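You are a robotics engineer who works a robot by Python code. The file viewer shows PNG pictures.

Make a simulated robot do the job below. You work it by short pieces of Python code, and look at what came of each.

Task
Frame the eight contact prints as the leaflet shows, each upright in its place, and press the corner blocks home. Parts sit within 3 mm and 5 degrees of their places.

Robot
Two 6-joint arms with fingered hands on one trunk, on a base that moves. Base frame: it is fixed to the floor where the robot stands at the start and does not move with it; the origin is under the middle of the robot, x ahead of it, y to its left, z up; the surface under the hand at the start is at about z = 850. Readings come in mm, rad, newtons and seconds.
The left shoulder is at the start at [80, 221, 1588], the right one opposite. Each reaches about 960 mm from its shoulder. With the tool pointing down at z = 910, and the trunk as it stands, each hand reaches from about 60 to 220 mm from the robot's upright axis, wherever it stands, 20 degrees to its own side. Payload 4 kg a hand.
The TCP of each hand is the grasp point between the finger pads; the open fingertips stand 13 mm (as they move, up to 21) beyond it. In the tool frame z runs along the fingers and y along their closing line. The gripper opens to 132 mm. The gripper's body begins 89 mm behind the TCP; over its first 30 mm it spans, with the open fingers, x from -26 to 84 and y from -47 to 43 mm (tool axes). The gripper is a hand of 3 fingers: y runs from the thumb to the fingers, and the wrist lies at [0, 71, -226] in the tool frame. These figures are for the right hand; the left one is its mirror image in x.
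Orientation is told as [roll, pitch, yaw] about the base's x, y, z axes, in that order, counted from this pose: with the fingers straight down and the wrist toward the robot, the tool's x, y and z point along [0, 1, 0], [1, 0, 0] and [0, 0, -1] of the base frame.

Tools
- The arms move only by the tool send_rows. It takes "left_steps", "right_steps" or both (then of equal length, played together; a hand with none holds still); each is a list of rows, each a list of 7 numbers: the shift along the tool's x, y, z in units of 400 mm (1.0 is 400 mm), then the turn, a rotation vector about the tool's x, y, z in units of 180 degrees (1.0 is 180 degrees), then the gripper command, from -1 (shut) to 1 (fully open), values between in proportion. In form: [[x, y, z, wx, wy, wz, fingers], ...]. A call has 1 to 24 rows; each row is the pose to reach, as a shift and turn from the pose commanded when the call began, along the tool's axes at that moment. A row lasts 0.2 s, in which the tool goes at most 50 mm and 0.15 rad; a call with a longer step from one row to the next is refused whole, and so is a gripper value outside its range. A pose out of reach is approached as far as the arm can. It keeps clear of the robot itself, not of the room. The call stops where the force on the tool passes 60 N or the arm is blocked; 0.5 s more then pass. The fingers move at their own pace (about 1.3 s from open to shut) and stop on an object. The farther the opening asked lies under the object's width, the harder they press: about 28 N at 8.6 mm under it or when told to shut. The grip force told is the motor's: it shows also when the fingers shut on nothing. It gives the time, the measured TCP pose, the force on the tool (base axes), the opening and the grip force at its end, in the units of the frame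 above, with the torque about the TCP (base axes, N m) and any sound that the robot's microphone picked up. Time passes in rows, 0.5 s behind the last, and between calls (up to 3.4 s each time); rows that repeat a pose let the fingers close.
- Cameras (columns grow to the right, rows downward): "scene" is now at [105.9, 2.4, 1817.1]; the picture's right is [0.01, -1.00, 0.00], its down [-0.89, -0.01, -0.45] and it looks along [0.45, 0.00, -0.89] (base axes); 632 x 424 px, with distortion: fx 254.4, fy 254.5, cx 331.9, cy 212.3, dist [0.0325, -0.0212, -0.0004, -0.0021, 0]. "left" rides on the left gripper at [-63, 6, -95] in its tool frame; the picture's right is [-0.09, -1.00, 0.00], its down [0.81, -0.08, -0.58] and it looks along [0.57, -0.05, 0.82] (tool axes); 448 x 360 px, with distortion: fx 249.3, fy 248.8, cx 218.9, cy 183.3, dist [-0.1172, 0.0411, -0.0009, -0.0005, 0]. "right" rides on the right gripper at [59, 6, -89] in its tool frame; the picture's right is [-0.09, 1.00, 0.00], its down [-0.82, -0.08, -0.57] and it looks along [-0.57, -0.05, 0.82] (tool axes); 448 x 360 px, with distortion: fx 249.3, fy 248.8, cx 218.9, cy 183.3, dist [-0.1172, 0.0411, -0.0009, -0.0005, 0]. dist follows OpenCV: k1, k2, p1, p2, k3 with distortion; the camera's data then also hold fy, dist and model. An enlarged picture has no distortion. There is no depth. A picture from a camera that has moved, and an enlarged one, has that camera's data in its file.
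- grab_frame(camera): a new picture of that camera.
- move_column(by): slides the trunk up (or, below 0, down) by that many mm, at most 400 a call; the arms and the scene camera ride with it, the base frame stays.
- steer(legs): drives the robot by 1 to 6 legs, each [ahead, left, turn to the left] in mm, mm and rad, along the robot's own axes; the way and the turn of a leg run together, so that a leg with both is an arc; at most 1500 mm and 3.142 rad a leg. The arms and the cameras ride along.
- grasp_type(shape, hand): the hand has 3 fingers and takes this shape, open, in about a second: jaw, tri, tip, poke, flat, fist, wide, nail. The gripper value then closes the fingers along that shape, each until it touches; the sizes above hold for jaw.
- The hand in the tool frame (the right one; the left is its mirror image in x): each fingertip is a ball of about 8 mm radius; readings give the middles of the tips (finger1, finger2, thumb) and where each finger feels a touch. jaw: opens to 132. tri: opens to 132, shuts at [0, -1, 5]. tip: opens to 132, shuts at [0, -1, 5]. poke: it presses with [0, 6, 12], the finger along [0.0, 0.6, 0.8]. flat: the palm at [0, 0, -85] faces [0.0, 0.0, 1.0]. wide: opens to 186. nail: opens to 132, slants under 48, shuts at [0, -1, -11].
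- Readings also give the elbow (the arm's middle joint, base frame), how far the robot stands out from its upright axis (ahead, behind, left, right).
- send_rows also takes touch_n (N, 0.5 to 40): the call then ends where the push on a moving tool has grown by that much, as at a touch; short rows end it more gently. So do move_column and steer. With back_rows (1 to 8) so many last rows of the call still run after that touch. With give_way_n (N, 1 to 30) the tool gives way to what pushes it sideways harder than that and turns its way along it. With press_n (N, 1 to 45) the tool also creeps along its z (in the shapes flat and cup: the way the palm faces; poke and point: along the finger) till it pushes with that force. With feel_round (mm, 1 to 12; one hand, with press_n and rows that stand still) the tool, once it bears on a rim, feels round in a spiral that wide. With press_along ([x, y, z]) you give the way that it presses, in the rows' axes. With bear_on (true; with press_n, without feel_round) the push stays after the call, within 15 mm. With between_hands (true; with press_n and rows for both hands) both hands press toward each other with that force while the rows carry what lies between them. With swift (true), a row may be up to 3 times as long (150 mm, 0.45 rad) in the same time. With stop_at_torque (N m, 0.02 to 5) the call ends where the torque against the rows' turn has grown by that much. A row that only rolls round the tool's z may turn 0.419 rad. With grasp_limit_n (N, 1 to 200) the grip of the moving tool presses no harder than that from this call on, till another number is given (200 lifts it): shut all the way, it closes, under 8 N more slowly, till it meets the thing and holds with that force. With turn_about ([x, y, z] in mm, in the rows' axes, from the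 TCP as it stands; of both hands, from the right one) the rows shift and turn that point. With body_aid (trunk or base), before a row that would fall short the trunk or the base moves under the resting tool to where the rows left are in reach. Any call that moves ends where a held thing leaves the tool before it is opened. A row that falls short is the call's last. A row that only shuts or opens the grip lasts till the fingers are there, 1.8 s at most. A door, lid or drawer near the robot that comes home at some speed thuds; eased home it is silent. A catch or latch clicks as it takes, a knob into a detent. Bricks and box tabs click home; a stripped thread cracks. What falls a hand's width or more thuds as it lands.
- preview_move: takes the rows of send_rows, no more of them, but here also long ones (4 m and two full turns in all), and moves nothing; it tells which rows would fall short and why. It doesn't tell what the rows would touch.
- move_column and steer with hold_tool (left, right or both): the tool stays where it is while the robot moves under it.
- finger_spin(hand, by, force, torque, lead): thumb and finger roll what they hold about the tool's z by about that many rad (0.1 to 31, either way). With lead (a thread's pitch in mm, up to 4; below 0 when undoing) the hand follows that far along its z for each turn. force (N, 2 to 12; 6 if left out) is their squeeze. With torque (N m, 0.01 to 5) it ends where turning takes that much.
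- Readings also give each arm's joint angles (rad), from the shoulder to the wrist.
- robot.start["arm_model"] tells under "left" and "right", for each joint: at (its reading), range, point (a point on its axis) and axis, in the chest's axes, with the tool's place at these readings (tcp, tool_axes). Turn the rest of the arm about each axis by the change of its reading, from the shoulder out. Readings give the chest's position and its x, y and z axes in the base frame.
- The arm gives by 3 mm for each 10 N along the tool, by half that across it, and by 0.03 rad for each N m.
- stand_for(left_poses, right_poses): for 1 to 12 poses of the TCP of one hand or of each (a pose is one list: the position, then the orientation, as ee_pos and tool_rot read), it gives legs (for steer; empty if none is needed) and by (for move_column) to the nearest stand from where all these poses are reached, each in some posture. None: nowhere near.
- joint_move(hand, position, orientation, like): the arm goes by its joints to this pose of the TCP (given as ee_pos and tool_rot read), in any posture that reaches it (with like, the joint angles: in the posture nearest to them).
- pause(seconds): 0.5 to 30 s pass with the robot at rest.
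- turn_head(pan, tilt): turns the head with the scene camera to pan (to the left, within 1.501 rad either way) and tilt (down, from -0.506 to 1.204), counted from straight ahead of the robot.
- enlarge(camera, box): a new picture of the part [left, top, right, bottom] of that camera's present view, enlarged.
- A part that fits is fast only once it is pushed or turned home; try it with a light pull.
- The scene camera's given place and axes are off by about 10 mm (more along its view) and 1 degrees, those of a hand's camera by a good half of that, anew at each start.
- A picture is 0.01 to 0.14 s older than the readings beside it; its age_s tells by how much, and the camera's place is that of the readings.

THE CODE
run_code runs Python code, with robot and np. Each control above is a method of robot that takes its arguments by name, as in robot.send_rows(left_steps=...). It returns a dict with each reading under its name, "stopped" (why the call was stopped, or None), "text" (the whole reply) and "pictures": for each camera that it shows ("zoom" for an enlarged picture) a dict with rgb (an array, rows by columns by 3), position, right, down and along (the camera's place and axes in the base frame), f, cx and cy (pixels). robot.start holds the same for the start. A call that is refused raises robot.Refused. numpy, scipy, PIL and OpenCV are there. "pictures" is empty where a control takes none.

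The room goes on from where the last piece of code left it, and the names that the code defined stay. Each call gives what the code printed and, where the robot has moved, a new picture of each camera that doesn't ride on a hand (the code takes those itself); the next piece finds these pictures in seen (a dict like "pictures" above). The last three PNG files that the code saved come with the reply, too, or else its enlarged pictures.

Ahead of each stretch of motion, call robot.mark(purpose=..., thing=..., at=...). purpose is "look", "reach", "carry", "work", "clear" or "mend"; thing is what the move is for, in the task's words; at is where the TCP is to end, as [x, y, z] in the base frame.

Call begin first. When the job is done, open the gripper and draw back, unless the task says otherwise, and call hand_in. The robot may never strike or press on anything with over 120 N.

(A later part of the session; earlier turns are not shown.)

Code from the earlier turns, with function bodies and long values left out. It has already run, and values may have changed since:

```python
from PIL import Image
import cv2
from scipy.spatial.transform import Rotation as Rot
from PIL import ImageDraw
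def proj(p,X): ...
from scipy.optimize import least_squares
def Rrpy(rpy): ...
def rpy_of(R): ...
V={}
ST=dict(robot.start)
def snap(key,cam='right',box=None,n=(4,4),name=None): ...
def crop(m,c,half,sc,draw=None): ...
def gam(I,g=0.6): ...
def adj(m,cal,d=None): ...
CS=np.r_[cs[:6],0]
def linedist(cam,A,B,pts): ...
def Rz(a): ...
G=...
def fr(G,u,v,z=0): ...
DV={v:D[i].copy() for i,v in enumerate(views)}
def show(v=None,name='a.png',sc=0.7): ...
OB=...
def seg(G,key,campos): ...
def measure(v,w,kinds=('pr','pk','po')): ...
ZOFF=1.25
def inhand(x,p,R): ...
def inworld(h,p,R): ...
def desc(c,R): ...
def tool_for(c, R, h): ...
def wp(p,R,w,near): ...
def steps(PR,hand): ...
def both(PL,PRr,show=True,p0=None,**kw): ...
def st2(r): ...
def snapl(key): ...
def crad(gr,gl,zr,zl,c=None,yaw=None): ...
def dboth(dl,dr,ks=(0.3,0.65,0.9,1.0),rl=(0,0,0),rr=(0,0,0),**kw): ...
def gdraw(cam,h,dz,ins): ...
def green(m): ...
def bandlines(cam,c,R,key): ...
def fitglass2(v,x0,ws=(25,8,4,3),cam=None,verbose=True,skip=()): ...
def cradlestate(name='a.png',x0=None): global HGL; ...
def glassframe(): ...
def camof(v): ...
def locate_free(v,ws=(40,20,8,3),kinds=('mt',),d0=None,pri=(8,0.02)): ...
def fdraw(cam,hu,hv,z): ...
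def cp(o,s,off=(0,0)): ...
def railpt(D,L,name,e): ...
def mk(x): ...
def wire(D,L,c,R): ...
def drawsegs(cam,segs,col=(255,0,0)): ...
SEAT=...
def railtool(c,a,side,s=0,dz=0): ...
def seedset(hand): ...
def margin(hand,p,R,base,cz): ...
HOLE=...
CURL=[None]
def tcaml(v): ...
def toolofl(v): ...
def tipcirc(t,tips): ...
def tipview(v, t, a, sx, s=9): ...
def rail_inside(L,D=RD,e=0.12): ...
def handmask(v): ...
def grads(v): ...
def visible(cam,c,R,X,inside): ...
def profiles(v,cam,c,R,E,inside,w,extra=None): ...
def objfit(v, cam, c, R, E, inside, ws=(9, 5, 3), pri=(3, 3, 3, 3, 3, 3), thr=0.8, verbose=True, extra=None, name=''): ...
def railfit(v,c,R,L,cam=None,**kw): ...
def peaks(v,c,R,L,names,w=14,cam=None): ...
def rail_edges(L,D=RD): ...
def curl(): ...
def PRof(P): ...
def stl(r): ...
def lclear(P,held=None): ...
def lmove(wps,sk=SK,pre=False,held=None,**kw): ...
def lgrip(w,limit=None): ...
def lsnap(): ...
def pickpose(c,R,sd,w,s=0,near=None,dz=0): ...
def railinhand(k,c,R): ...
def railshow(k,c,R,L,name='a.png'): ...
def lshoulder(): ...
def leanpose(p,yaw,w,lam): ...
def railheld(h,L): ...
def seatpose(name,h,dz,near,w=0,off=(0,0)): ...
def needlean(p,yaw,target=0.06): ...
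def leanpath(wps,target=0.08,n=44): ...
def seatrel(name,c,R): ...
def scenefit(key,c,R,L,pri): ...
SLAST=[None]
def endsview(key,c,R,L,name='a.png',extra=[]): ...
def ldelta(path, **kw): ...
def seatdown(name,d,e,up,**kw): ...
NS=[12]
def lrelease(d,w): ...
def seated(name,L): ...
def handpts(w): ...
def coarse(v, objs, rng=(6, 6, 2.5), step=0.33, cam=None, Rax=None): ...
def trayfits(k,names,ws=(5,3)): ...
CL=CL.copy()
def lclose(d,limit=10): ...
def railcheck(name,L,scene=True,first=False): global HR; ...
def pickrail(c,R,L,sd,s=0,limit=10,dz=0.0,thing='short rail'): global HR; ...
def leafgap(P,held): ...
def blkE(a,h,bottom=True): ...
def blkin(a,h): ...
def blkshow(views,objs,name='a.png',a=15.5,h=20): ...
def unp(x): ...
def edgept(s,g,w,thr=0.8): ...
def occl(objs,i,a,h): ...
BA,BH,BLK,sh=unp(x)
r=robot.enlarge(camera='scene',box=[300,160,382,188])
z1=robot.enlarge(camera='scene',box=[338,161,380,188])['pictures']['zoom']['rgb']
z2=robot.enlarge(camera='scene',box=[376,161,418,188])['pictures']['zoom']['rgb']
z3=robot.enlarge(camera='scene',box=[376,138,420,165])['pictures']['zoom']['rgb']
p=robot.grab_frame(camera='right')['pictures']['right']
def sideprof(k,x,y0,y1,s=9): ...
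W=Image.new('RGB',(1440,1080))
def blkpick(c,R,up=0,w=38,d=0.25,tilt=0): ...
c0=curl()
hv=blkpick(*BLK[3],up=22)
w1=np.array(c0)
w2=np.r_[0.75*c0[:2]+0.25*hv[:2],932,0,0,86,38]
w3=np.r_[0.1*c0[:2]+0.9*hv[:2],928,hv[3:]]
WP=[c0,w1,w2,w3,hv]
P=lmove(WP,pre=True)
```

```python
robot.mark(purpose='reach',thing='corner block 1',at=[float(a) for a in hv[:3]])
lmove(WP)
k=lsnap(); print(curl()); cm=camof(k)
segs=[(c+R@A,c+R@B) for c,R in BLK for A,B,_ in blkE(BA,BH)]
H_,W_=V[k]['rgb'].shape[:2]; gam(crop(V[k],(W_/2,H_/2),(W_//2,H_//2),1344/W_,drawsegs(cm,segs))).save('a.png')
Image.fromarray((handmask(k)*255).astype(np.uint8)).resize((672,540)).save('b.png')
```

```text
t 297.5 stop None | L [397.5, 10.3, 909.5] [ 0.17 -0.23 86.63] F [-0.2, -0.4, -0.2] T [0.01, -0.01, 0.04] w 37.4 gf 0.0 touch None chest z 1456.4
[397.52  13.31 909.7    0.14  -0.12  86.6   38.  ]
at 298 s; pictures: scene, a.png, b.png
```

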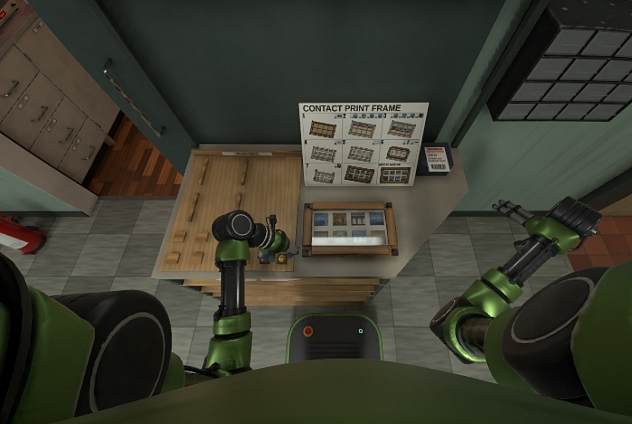

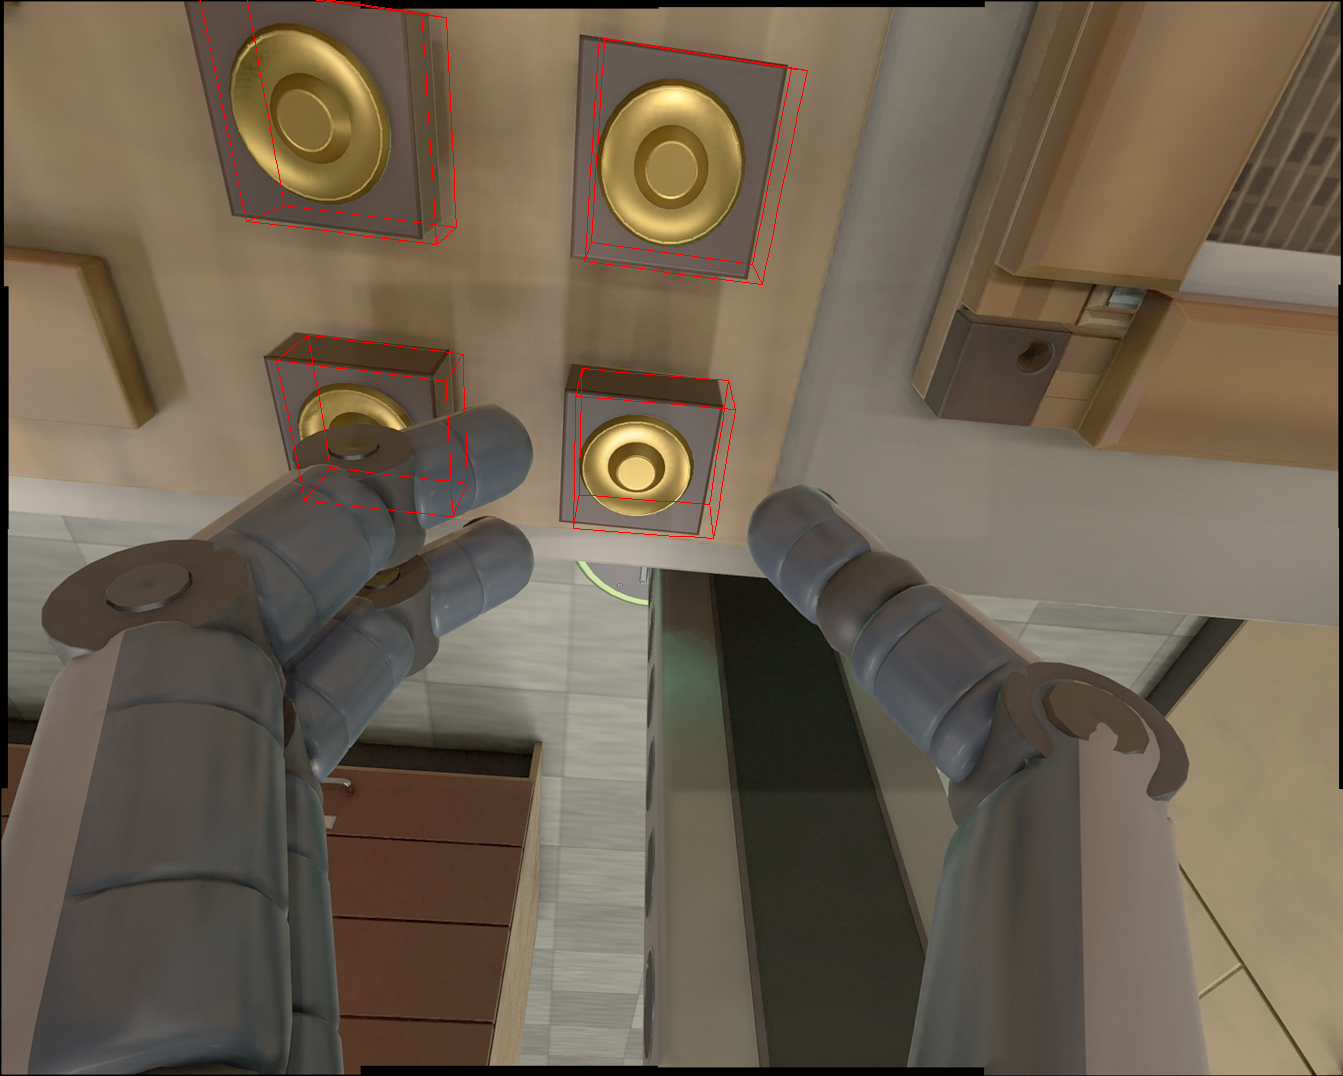

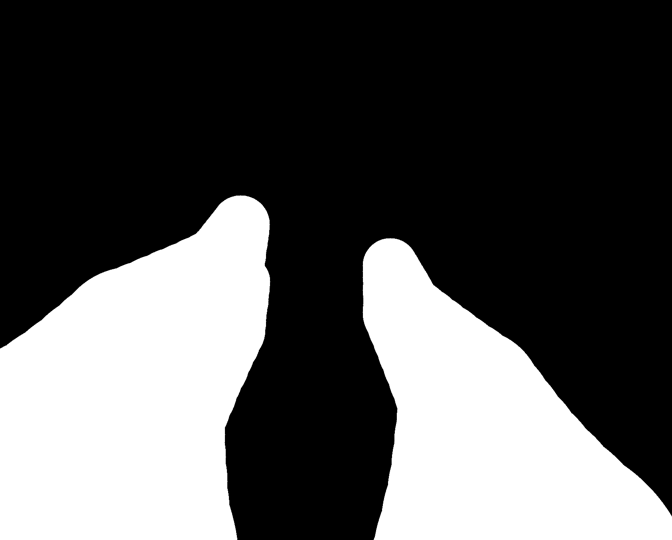

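```python
def locate_obj(v,objs,ws=(16,7,3),d0=None,pri=(4,0.003),kinds=None):
    # camera pose from the edges of known objects [(c,R,E,inside,extra)] (and of the frame)
    cal=CL if v[0]=='l' else CS; DV[v]=np.zeros(6) if d0 is None else np.array(d0,float)
    for w in ws:
        cam=camof(v); em=[]
        for c,R,E,ins,ex in objs:
            for A,B,nm_,p,nn,s,g in profiles(v,cam,c,R,E,ins,w,ex):
                e=edgept(s,g,w)
                if e: em.append((c+R@A,c+R@B,p+nn*e[0],e[1]))
        if kinds:
            for k_,p in measure(v,w,kinds):
                A,B=seg(G,k_,cam['position'])[:2]
                for q in (p[:len(p)//2].mean(0),p[len(p)//2:].mean(0)): em.append((A,B,q,1.0))
        def res(d,raw=False):
            cam=adj(V[v],cal,d); o=np.array([linedist(cam,A,B,p[None])[0] for A,B,p,_ in em])
            if raw: return o
            o=o/max(0.6,w/4); return np.r_[np.array([e[3] for e in em])*np.sign(o)*np.sqrt(2*np.log1p(o**2/2)),d/np.r_[[pri[0]]*3,[pri[1]]*3]]
        DV[v]=least_squares(res,DV[v],x_scale='jac').x
    o=res(DV[v],True); print('located',v,len(em),'res',round(1.48*np.median(abs(o)),2),'out',int((abs(o)>1.5).sum()),DV[v][:3],np.degrees(DV[v][3:]))
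def trayobjs(ids):
    ob=[BLK[i] for i in ids]; return [(c,R,blkE(BA,BH),blkin(BA,BH),occl(ob,j,BA,BH)) for j,(c,R) in enumerate(ob)]
def blkdraw(k,objs,name='a.png',half=(448,360),at=None):
    cm=camof(k); segs=[(c+R@A,c+R@B) for c,R in objs for A,B,_ in blkE(BA,BH)]; q=proj(cm,objs[-1][0]+[0,0,BH] if at is None else at)[0]
    gam(crop(V[k],q,half,min(1440/2/half[0],1080/2/half[1]),drawsegs(cm,segs))).save(name)
ob=trayobjs([0,1,2,3]); DV[k]=np.zeros(6); d=coarse(k,[o[:4] for o in ob]); locate_obj(k,ob,ws=(8,5,3),d0=np.r_[-d,0,0,0])
print(curl(),blkpick(*BLK[3])); blkdraw(k,BLK,half=(450,330),at=[420,20,884])
p=robot.grab_frame(camera='scene')['pictures']['scene']; uv=proj(p,[fr(G,a,b,880) for a in(-120,130) for b in(-185,185)])
snap('s25','scene',box=[uv[:,0].min(),uv[:,1].min(),uv[:,0].max(),uv[:,1].max()],n=(2,2)); NS[0]=26
locate_free('s25',ws=(25,8,3,2),kinds=('mt','po'),d0=DV.get(SLAST[0]),pri=(2.5,0.01)); SLAST[0]='s25'; show('s25','b.png',1.1); print(V['s25']['rgb'].shape)
```

```text
coarse [ 0.3  2.6 -0.5]
located l36 23 res 1.28 out 10 [-0.6  -2.8   0.72] [ 0.04 -0.04 -0.15]
[396.99  10.76 910.37   0.1   -0.16  86.45  38.  ] [395.88  11.41 888.13   0.     0.    86.9   38.  ]
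located s25 19 res 0.26 out 2 [ 1.18 -0.82 -0.19] [0.12 0.12 0.04]
(763, 1222, 3)
at 298 s; pictures: a.png, b.png
```

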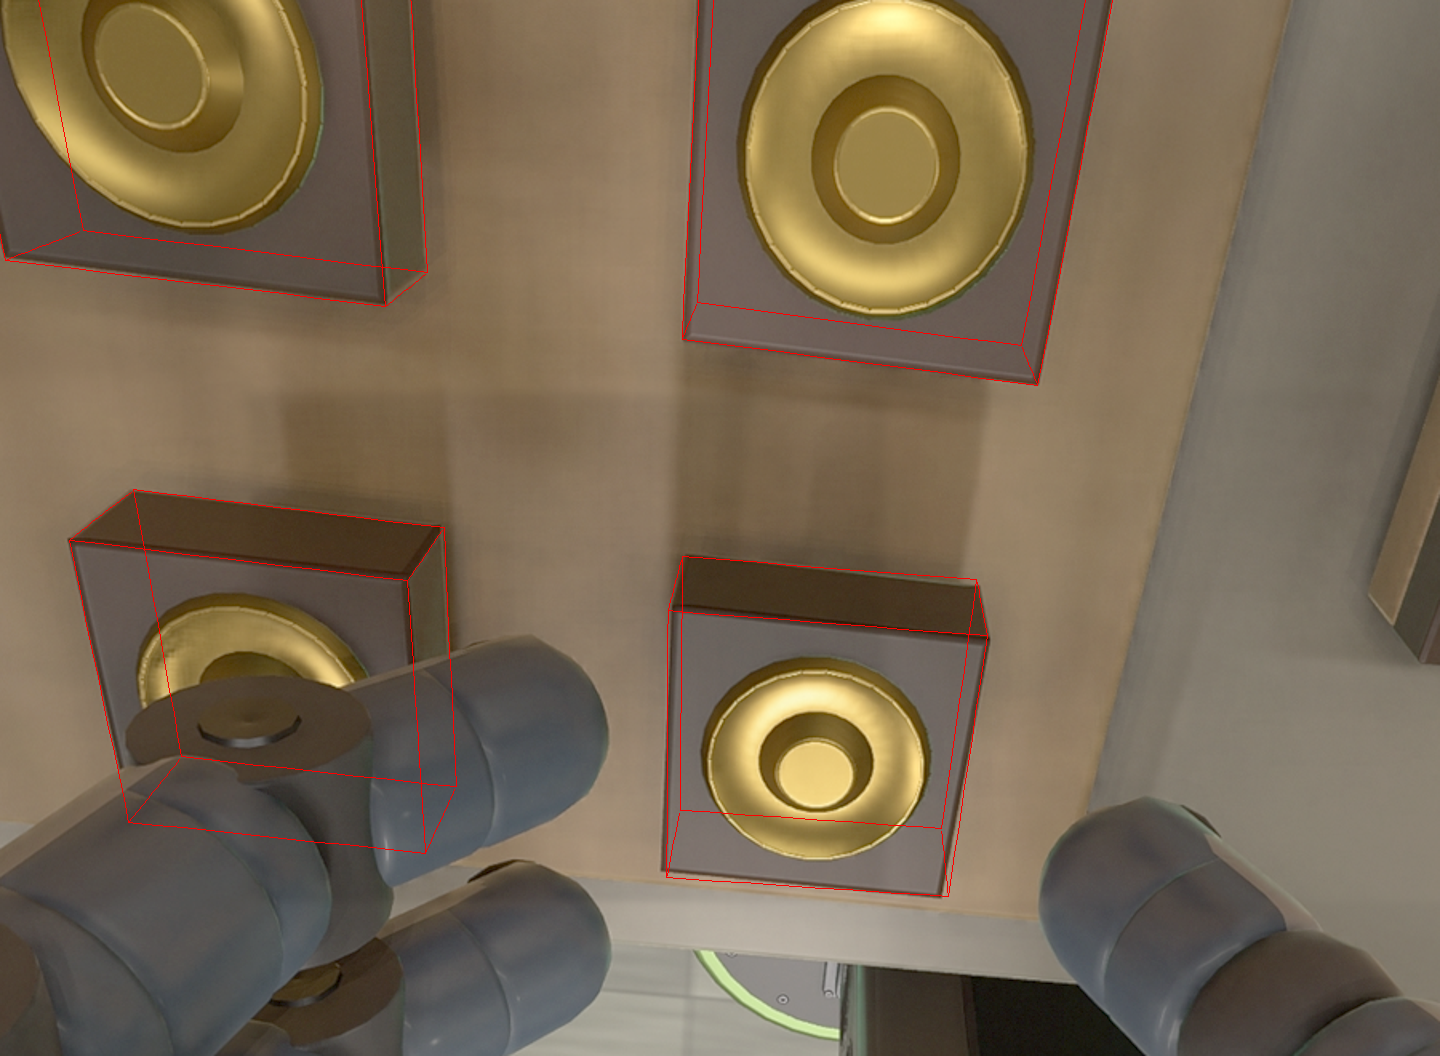

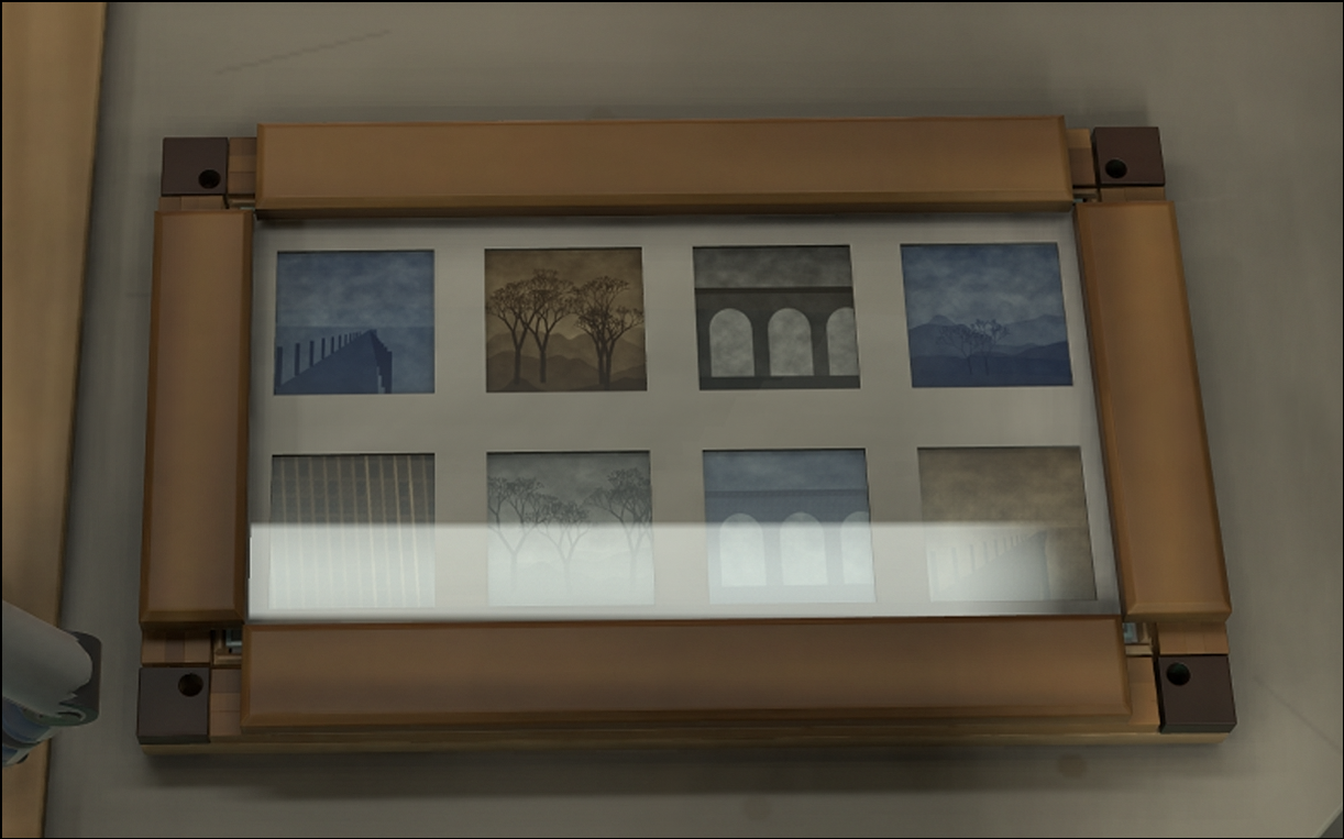

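```python
BP=dict(a=15.42,h=14.43,Rr=12.0,hr=1.6,rk=4.0,hk=5.0)
def blkE2(cam,c,R,P=None):
    P=P or BP; E=blkE(P['a'],P['h']); o=R.T@(cam['position']-c); th=np.linspace(0,2*np.pi,21); U=np.c_[np.cos(th),np.sin(th)]; kk=1/np.cos(np.pi/20)**0.7
    for i in range(20):
        m=(U[i]+U[i+1])/2; near=m@(o[:2]-m*12)>0
        z=P['h']+(0 if near else P['hr']); E.append((np.r_[U[i]*P['Rr']*kk,z],np.r_[U[i+1]*P['Rr']*kk,z],'ros'))
    return E
def blkin2(X):
    return blkin(BP['a'],BP['h'])(X)|((np.hypot(X[...,0],X[...,1])<4.5)&(X[...,2]>0.5)&(X[...,2]<BP['h']+BP['hk']))
def occ2(objs,i):
    def f(cam,Xw):
        d=cam['position']-Xw; d/=np.linalg.norm(d,axis=1)[:,None]; s=np.arange(2,120,1.0); Pn=Xw[:,None]+d[:,None]*s[None,:,None]; ok=np.ones(len(Xw),bool); a,h=BP['a'],BP['h']
        for j,(c,R) in enumerate(objs):
            if j!=i: Q=(Pn-c)@R; ok&=~((abs(Q[...,0])<a+1)&(abs(Q[...,1])<a+1)&(Q[...,2]>-1)&(Q[...,2]<h+1)|((np.hypot(Q[...,0],Q[...,1])<12.5)&(Q[...,2]>0)&(Q[...,2]<h+5))).any(1)
        c,R=objs[i]; Q0=(Xw-c)@R
        if np.hypot(*Q0[0,:2])>13.5:
            Q=(Pn-c)@R; rr=np.hypot(Q[...,0],Q[...,1]); ok&=~(((rr<12.5)&(Q[...,2]>h)&(Q[...,2]<h+2.5))|((rr<6)&(Q[...,2]>h)&(Q[...,2]<h+5.5))).any(1)
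        return ok
    return f
BV=['l36','s24','r58','r59','r57','r9']; CM={k_:camof(k_) for k_ in BV}
x=np.r_[BA,BH,12.,1.6,BLK[0][0][2],np.array([[c[0],c[1],np.degrees(np.arctan2(R[1,0],R[0,0]))] for c,R in BLK]).ravel(),np.zeros(3*len(BV))]
def unp2(x): return dict(BP,a=x[0],h=x[1],Rr=x[2],hr=x[3]),[(np.r_[x[5+3*i:7+3*i],x[4]],Rz(x[7+3*i])) for i in range(4)],x[17:].reshape(-1,3)
for w in (6,4,2.5):
    P_,objs,sh=unp2(x); em=[]
    for vi,k_ in enumerate(BV):
        for i,(c,R) in enumerate(objs):
            E=blkE2(CM[k_],c,R,P_)
            if k_[0]=='r': E=E[:12]
            for A,B,nm_,p,nn,s,g in profiles(k_,CM[k_],c+sh[vi],R,E,blkin2,w,occ2(objs,i)):
                e=edgept(s,g,w)
                if e: em.append((vi,i,[j for j,q in enumerate(E) if q[0] is A][0],p+nn*e[0],e[1]))
    def res(x,raw=False):
        P_,objs,sh=unp2(x); EE={(vi,i):blkE2(CM[BV[vi]],*objs[i],P_) for vi in range(len(BV)) for i in range(4)}
        o=np.array([linedist(CM[BV[vi]],objs[i][0]+sh[vi]+objs[i][1]@EE[vi,i][j][0],objs[i][0]+sh[vi]+objs[i][1]@EE[vi,i][j][1],p[None])[0] for vi,i,j,p,_ in em])
        if raw: return o
        o=o/max(0.6,w/4); return np.r_[np.array([e[4] for e in em])*np.sign(o)*np.sqrt(2*np.log1p(o**2/2)),x[17:]/0.5]
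    x=least_squares(res,x,x_scale='jac').x; o=res(x,True); print(w,len(em),round(1.48*np.median(abs(o)),2),x[:5])
print(x[5:17].reshape(4,3)); print(x[17:].reshape(-1,3))
print([(i,j,round(oo,1)) for (vi,i,j,_,_),oo in zip(em,o) if vi==0 and i in(0,3)])
```

```text
6 172 0.5 [ 15.39  14.26  11.85  -0.11 870.07]
4 186 0.71 [ 15.38  14.33  11.8   -0.32 870.01]
2.5 161 0.45 [ 15.39  14.38  11.87  -2.14 869.97]
[[450.53   6.37  -4.81]
 [455.34  62.23  -4.39]
 [400.63  66.92  -5.85]
 [395.7   11.23  -5.45]]
[[ 0.   -0.21 -0.24]
 [ 0.1   0.21  0.08]
 [-0.04 -0.06  0.  ]
 [-0.06 -0.1  -0.05]
 [ 0.03  0.11  0.23]
 [-0.04  0.04 -0.02]]
[(0, 0, np.float64(0.6)), (0, 3, np.float64(-2.3)), (0, 6, np.float64(0.8)), (0, 9, np.float64(-0.1)), (0, 10, np.float64(0.2)), (0, 12, np.float64(-0.9)), (0, 13, np.float64(-0.7)), (0, 14, np.float64(-0.4)), (0, 15, np.float64(-0.1)), (0, 16, np.float64(0.7)), (0, 17, np.float64(1.4)), (0, 19, np.float64(-1.8)), (0, 20, np.float64(-1.0)), (0, 21, np.float64(-0.1)), (0, 22, np.float64(0.1)), (0, 23, np.float64(-0.1)), (0, 24, np.float64(-0.5)), (0, 25, np.float64(-1.3)), (0, 26, np.float64(-2.0)), (0, 27, np.float64(1.6)), (0, 28, np.float64(1.2)), (0, 29, np.float64(0.4)), (0, 30, np.float64(-0.5)), (0, 31, np.float64(-1.0)), (3, 0, np.float64(0.3)), (3, 1, np.float64(0.7)), (3, 3, np.float64(-0.3)), (3, 6, np.float64(0.6)), (3, 9, np.float64(0.1)), (3, 10, np.float64(-0.2)), (3, 11, np.float64(-1.3)), (3, 12, np.float64(-0.2)), (3, 13, np.float64(0.1)), (3, 14, np.float64(0.1)), (3, 15, np.float64(-0.0)), (3, 16, np.float64(-0.1)), (3, 28, np.float64(-0.0)), (3, 29, np.float64(0.1)), (3, 30, np.float64(-0.1)), (3, 31, np.float64(-0.2))]
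at 298 s; pictures: none, as the robot has not moved
```

```python
BP.update(a=15.39,h=14.35,Rr=11.85,hr=0.0); BA,BH=BP['a'],BP['h']; BLK=[(np.r_[c[:2],870.02],R) for c,R in unp2(x)[1]]
def trayobjs(ids,k):
    ob=[BLK[i] for i in ids]; cm=camof(k); return [(c,R,blkE2(cm,c,R),blkin2,occ2(ob,j)) for j,(c,R) in enumerate(ob)]
def blkfit(k,c,R,pri=(1.5,1.5,1.5,2,2,2),ws=(7,4,2.5),name='B',extra=None):
    cm=camof(k); o2=occ2([(c,R)],0); ex=o2 if extra is None else (lambda cam,X:o2(cam,X)&extra(cam,X))
    return objfit(k,cm,c,R,blkE2(cm,c,R),blkin2,ws=ws,pri=pri,extra=ex,name=name)
def blkdraw(k,objs,name='a.png',half=(240,180),at=None,more=[]):
    cm=camof(k); segs=[(c+R@A,c+R@B) for c,R in objs for A,B,_ in blkE2(cm,c,R)]; q=proj(cm,objs[-1][0]+[0,0,BH/2] if at is None else at)[0]
    I=gam(crop(V[k],q,half,min(1440/2/half[0],1080/2/half[1]),drawsegs(cm,segs)+drawsegs(cm,more,(0,255,0))))
    if name: I.save(name)
    return I
def blkinhand(k,c,R):
    p,Rt=toolofl(k); rel=R.T@(p+Rt@[0,-0.6,3.9]-c)-[0,0,BH]; e=np.degrees(rpy_of(R.T@Rt)); print('  pinch centre vs block top',np.round(rel,2),'tool in block',np.round(e,2)); return inhand(np.r_[c,Rot.from_matrix(R).as_rotvec()],p,Rt)
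def togo(tgt):
    p0,R0=toolofl(CURL[0]); rv=np.degrees(Rot.from_matrix(Rrpy(np.radians(tgt[3:6]))@R0.T).as_rotvec()); dp=np.array(tgt[:3])-p0; print('to go',np.round(dp,2),np.round(rv,2)); return dp,rv
locate_obj(k,trayobjs([0,1,2,3],k),ws=(5,3,2),d0=DV[k])
c,R=blkfit(k,*BLK[3],pri=(1,1,0.3,0.3,0.3,1)); blkinhand(k,c,R); blkdraw(k,[(c,R)])
dp,rv=togo(blkpick(c,R))
```

```text
located l36 90 res 0.35 out 6 [-0.52 -2.68  1.03] [ 0.09 -0.01 -0.12]
fit B l36 {'top': 4, 'ver': 2, 'bot': 1, 'ros': 20} res 0.35 out 3 dx [ 0.01 -0.01 -0.    0.03 -0.04  0.22] sd [0.13 0.08 0.2  0.28 0.23 0.44]
  pinch centre vs block top [ 1.37 -0.74 22.46] tool in block [ 0.17 -0.19 91.71]
to go [ -1.26   0.89 -22.71] [-0.22 -0.12 -1.71]
at 298 s; pictures: a.png
```

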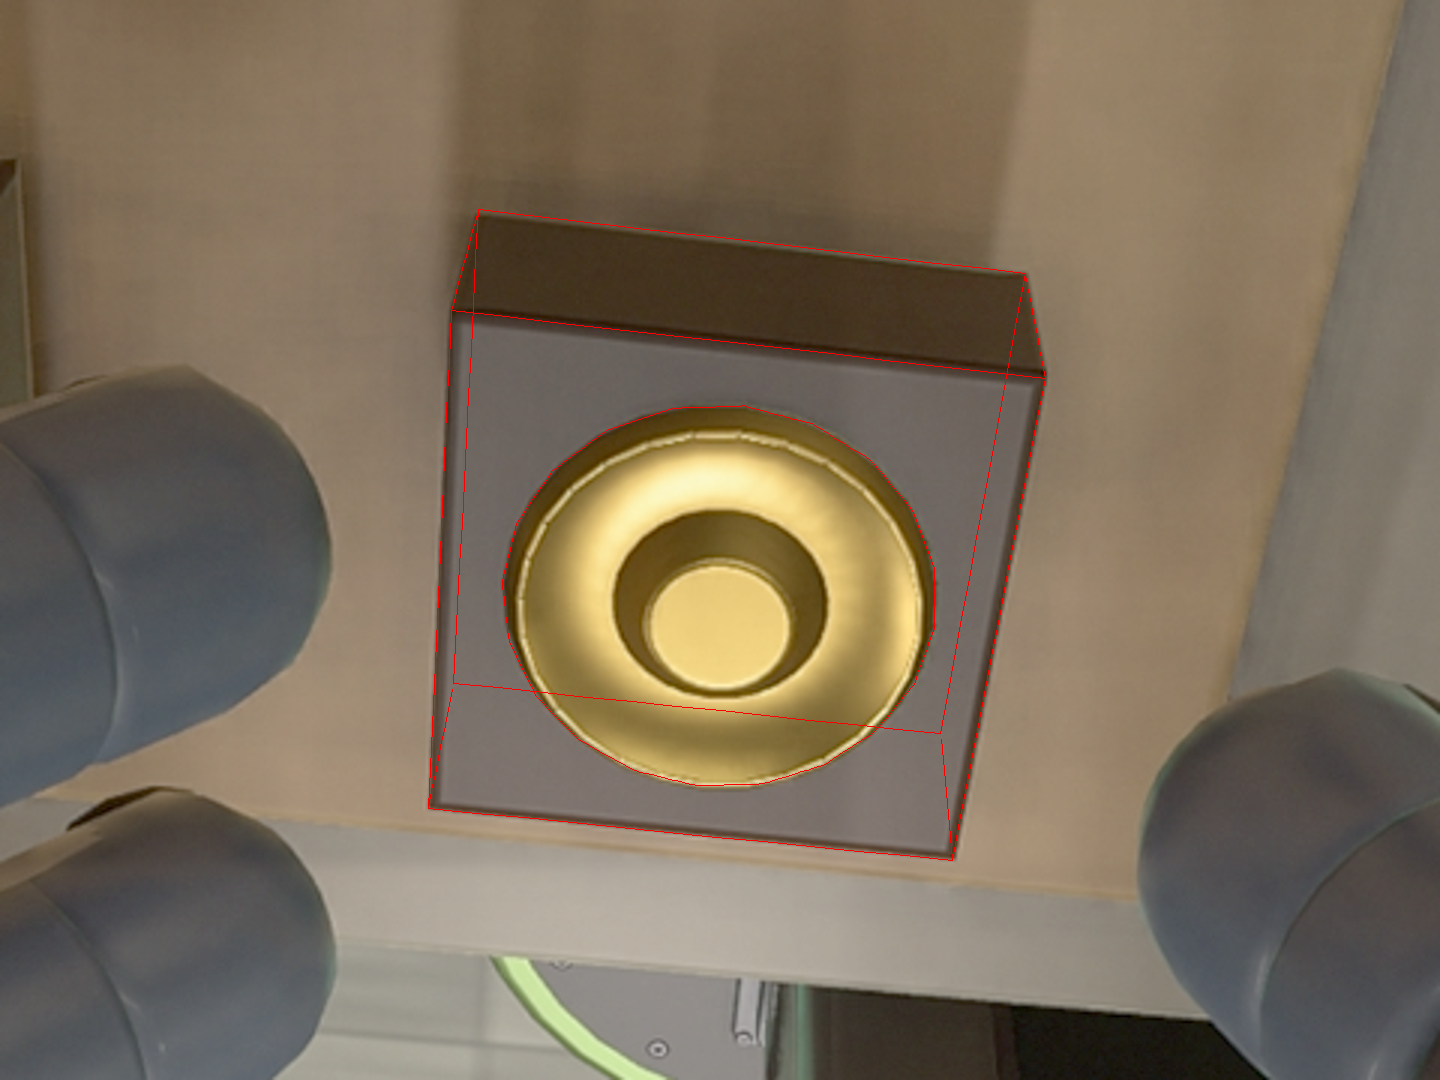

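```python
tg=blkpick(c,R,d=0.5); dp,rv=togo(tg); robot.mark(purpose='reach',thing='corner block 1',at=[float(a) for a in tg[:3]])
def descend(dp,rv,**kw): return ldelta([(np.r_[dp[:2]*a_,dp[2]*b_],rv*a_) for a_,b_ in [(0.6,0.13),(1,0.38),(1,0.68),(1,0.9),(1,1)]],**kw)
descend(dp,rv)
k0=k; k=lsnap(); locate_obj(k,trayobjs([0,1,2,3],k),ws=(9,4,2),d0=DV[k0])
c,R=blkfit(k,*BLK[3],pri=(1,1,0.3,0.3,0.3,1)); blkinhand(k,c,R); blkdraw(k,[(c,R)],half=(320,240))
dp,rv=togo(blkpick(c,R,d=0.5))
```

```text
to go [ -1.26   0.89 -22.96] [-0.22 -0.12 -1.71]
t 298.9 stop None | L [396.2, 11.1, 886.4] [-0.06  0.17 85.14] F [-0.1, 0.5, 0.2] T [-0.02, -0.01, -0.02] w 37.4 gf 0.0 touch None chest z 1456.4
located l37 83 res 0.57 out 11 [-0.9  -2.18  1.72] [-0.11 -0.07 -0.1 ]
fit B l37 {'top': 4, 'ver': 2, 'bot': 1, 'ros': 20} res 0.32 out 4 dx [ 0.11 -0.02  0.17  0.05  0.02  0.25] sd [0.13 0.07 0.16 0.26 0.22 0.39]
  pinch centre vs block top [-0.24  0.6  -1.  ] tool in block [-0.23  0.22 90.16]
to go [ 0.2  -0.62  0.5 ] [ 0.19  0.2  -0.16]
at 299 s; pictures: scene, a.png
```

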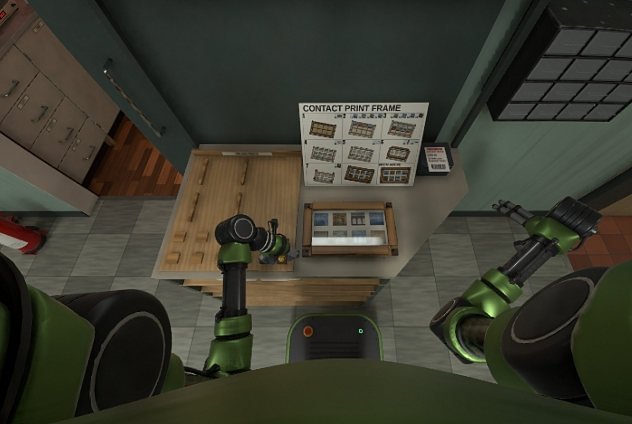

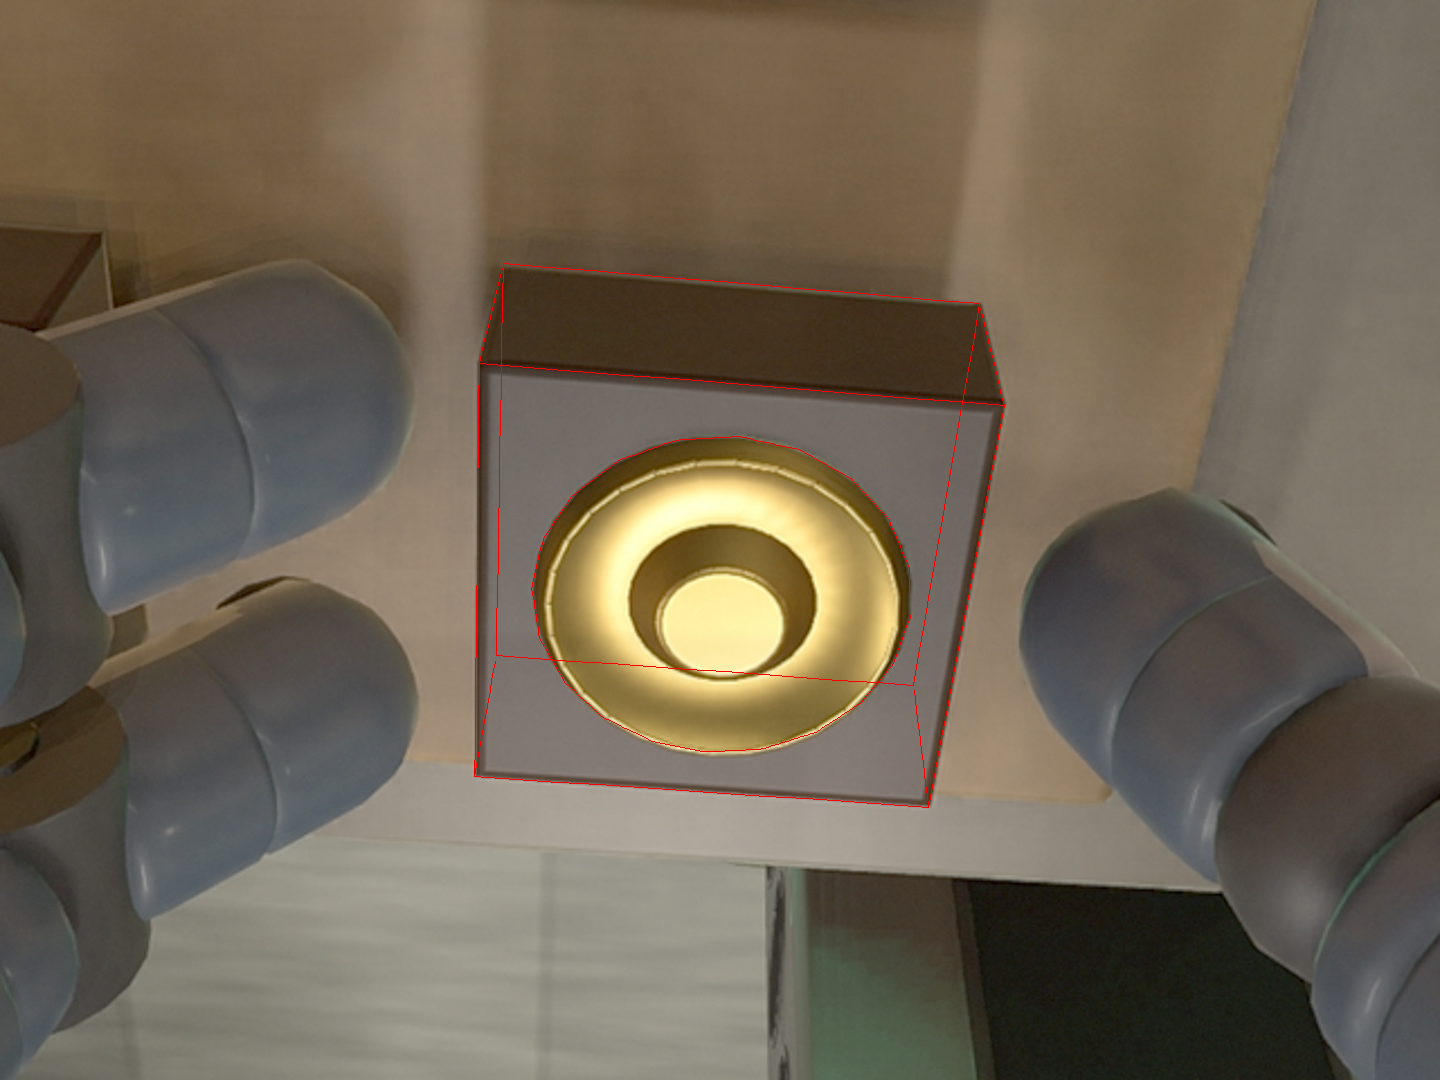

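```python
lclose([0.1,-0.4,0.4],10)
k0=k; k=lsnap(); locate_obj(k,trayobjs([0,1,2],k),ws=(9,4,2),d0=DV[k0])
c1,R1=blkfit(k,c,R,pri=(1,1,0.7,2,2,2)); HB=blkinhand(k,c1,R1); blkdraw(k,[(c1,R1)],half=(320,240)); print(ST['left_fingertips'])
```

```text
t 300.5 stop None | L [395.3, 10.3, 886.7] [-0.06  0.11 85.14] F [-0.5, 0.4, -0.4] T [0.02, -0.01, -0.01] w 27.4 gf 9.7 touch [[-11.2, 15.7, 5.4], [11.8, 16.1, 5.3], [0.2, -14.4, 4.4]] chest z 1456.4
located l38 41 res 0.88 out 10 [ 0.5  -1.52  2.55] [-0.13 -0.09 -0.19]
fit B l38 {'top': 2, 'ver': 1, 'bot': 1, 'ros': 18} res 0.45 out 3 dx [-0.98 -0.52  0.17 -1.09 -0.1  -1.7 ] sd [0.27 0.13 0.3  0.51 0.39 0.8 ]
  pinch centre vs block top [ 0.38  0.2  -1.4 ] tool in block [-0.14 -0.84 91.83]
[[-11.6, 22.4, 4.8], [11.9, 21.1, 5.0], [0.5, -21.7, 3.2]]
at 301 s; pictures: scene, a.png
```

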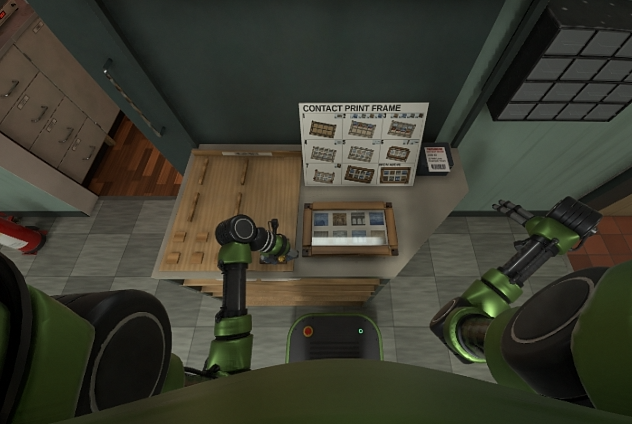

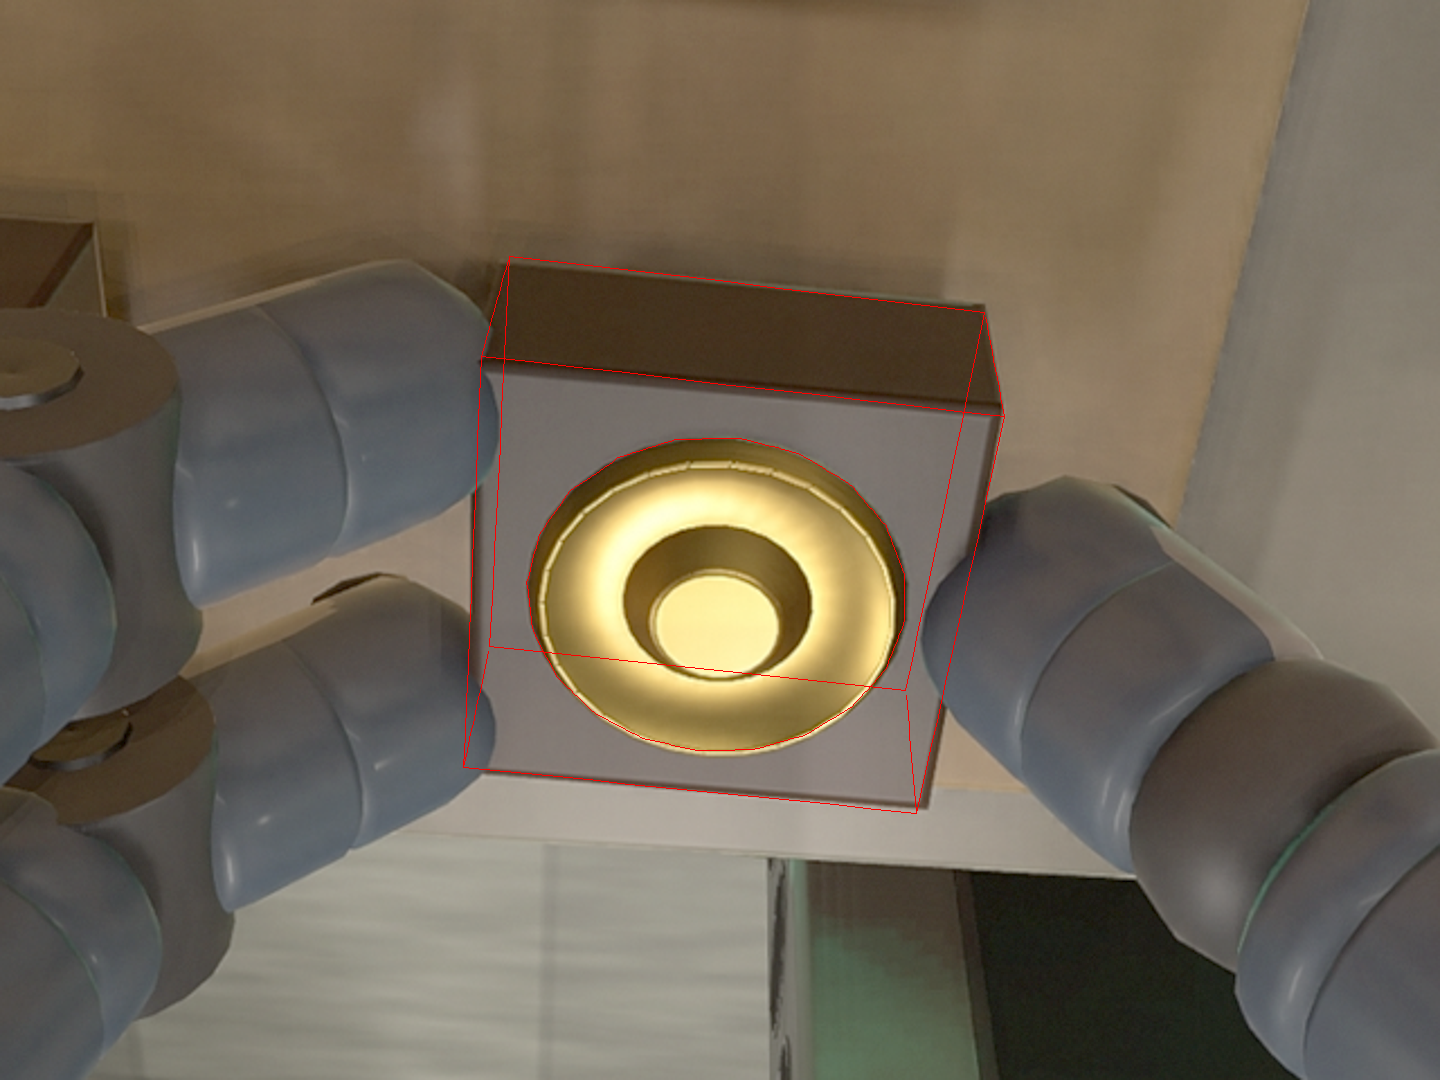

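```python
def blkE2(cam,c,R,P=None):
    P=P or BP; E=[]
    for A,B,n_ in blkE(P['a'],P['h']):
        m=1 if n_=='ver' else 5
        for i in range(m): E.append((A+(B-A)*(0.04+0.92*i/m),A+(B-A)*(0.04+0.92*(i+1)/m),n_))
    o=R.T@(cam['position']-c); th=np.linspace(0,2*np.pi,21); U=np.c_[np.cos(th),np.sin(th)]; kk=1/np.cos(np.pi/20)**0.7
    for i in range(20):
        m=(U[i]+U[i+1])/2; v_=o-np.r_[m*12,P['h']]
        if (m@v_[:2])/v_[2]>-0.33: E.append((np.r_[U[i]*P['Rr']*kk,P['h']],np.r_[U[i+1]*P['Rr']*kk,P['h']],'ros'))
    return E
for k_ in ('l36','l37'):
    locate_obj(k_,trayobjs([0,1,2,3],k_),ws=(5,3,2),d0=DV[k_]); c,R=blkfit(k_,*BLK[3],pri=(1,1,0.7,2,2,2)); HB0=blkinhand(k_,c,R); print(desc(np.r_[c,Rot.from_matrix(R).as_rotvec()]) if 0 else '')
locate_obj(k,trayobjs([0,1,2],k),ws=(9,6,4,2),d0=DV['l37'])
c1,R1=blkfit(k,*inworld(HB0,*toolofl(k)),pri=(1,1,0.7,2,2,2)); HB=blkinhand(k,c1,R1); blkdraw(k,[(c1,R1)],half=(320,240)); print(c1,np.degrees(Rot.from_matrix(R1).as_euler('xyz')))
```

```text
located l36 148 res 0.57 out 12 [-0.58 -2.57  0.96] [ 0.04 -0.03 -0.14]
fit B l36 {'top': 20, 'ver': 2, 'bot': 5, 'ros': 13} res 0.38 out 0 dx [-0.05 -0.08 -0.01 -0.3   0.18  0.5 ] sd [0.14 0.11 0.19 0.48 0.26 0.22]
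  pinch centre vs block top [ 1.26 -0.84 22.37] tool in block [-0.08 -0.46 91.41]

located l37 126 res 0.66 out 11 [-1.03 -2.09  1.68] [-0.15 -0.13 -0.1 ]
fit B l37 {'top': 19, 'ver': 2, 'bot': 5, 'ros': 12} res 0.33 out 5 dx [ 0.09 -0.09  0.07 -0.27  0.04  0.52] sd [0.13 0.09 0.15 0.36 0.21 0.18]
  pinch centre vs block top [-0.24  0.63 -1.01] tool in block [-0.33 -0.06 89.89]

located l38 97 res 0.81 out 19 [ 0.63 -1.62  2.29] [-0.01 -0.21 -0.17]
fit B l38 {'top': 10, 'ver': 1, 'bot': 5, 'ros': 10} res 0.31 out 1 dx [-0.84  0.3   0.16 -0.67  0.22 -0.39] sd [0.14 0.2  0.2  0.72 0.18 0.44]
  pinch centre vs block top [ 0.55  0.18 -1.16] tool in block [-0.55 -0.73 90.27]
[394.9   10.95 869.72] [-0.81  0.24 -5.33]
at 301 s; pictures: a.png
```

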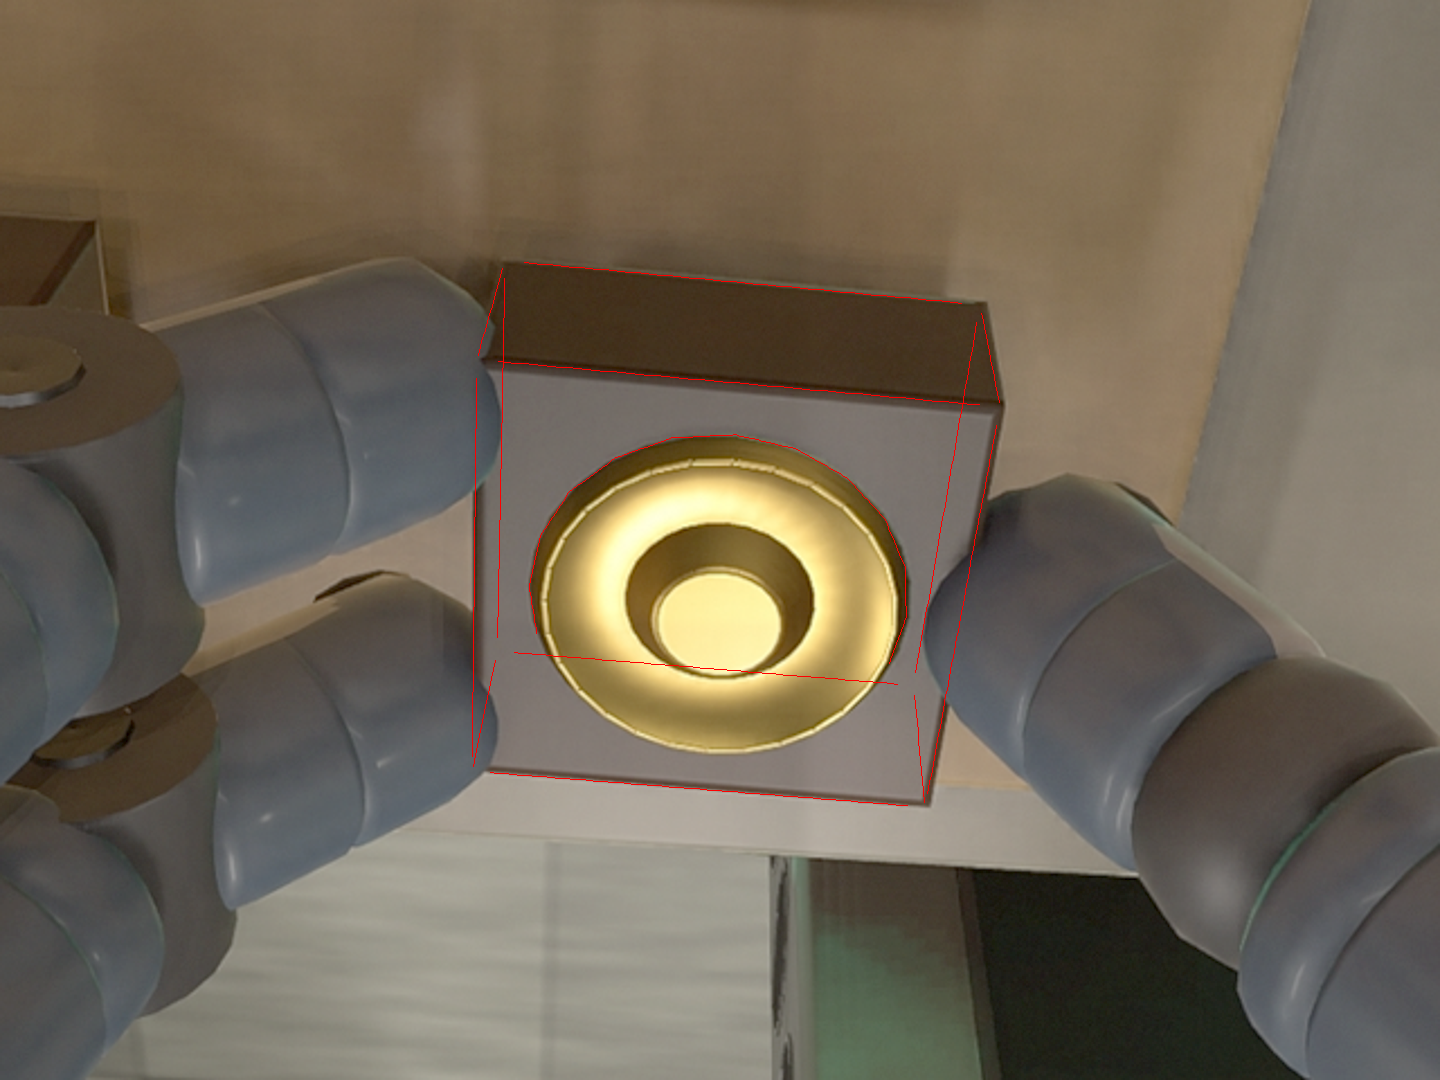

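```python
FY=SEAT['right'][1]
c1,R1=blkfit(k,*inworld(HB0,*toolofl(k)),pri=(1,1,0.7,0.25,0.4,1)); HB=blkinhand(k,c1,R1)
def holepose(name,h,dz,off=(0,0)):
    p,Rt=tool_for(HOLE[name]+Rz(FY)@[off[0],off[1],dz],Rz(FY),h); return wp(p,Rt,0,86)
def holerel(name,c,R,Lp=9.5):
    Rs=Rz(FY); d=Rs.T@(c-HOLE[name]); t=Rs.T@(c-R[:,2]*Lp-HOLE[name]); e=Rot.from_matrix(Rs.T@R).as_euler('xyz',degrees=True)
    print('  vs hole %s: u %.2f v %.2f up %.2f | peg tip u %.2f v %.2f | tilt %.2f %.2f yaw %.2f'%(name,*d,*t[:2],*e)); return d,e
c0=curl(); hv=holepose('FL',HB,14.5); w1=np.array(c0); w1[2]+=15; w1b=np.array(c0); w1b[2]+=24; w1b[:2]+=0.12*(hv[:2]-c0[:2]); w2=np.array(hv); w2[2]+=7; w2[:2]+=0.2*(c0[:2]-hv[:2])
WP=[c0,w1,w1b,w2,hv]; P=lmove(WP,sk=dict(v0=4,v1=3,acc=5,v=30),pre=True); print(np.round(P[:,:3]-c0[:3],1),hv)
```

```text
fit B l38 {'top': 10, 'ver': 1, 'bot': 5, 'ros': 10} res 0.33 out 1 dx [-0.84  0.46  0.15 -0.09  0.19 -0.69] sd [0.13 0.08 0.19 0.24 0.17 0.23]
  pinch centre vs block top [ 0.56  0.16 -1.16] tool in block [-0.52 -0.15 90.57]
[9] step 21.2 0.012 
 margin [0.22, 0.21, 0.2, 0.24, 0.29, 0.33, 0.35, 0.37, 0.38] 
 clear [-15, -7, 3, 5, 5, 13, 10, 7, 6] 
 q [-0.19 -0.22  0.    2.03  0.68 -1.63  1.88] every row is in reach
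[[  0.    0.    3.7]
 [  0.1  -0.4  11.9]
 [  2.2  -7.9  21.8]
 [  6.9 -24.3  24. ]
 [ 12.6 -44.7  24.1]
 [ 17.1 -60.6  23.8]
 [ 20.2 -71.8  21. ]
 [ 22.1 -78.3  18.2]
 [ 22.8 -80.8  17.1]] [418.34 -68.9  903.9   -0.52  -0.15  86.7    0.  ]
at 301 s; pictures: scene
```

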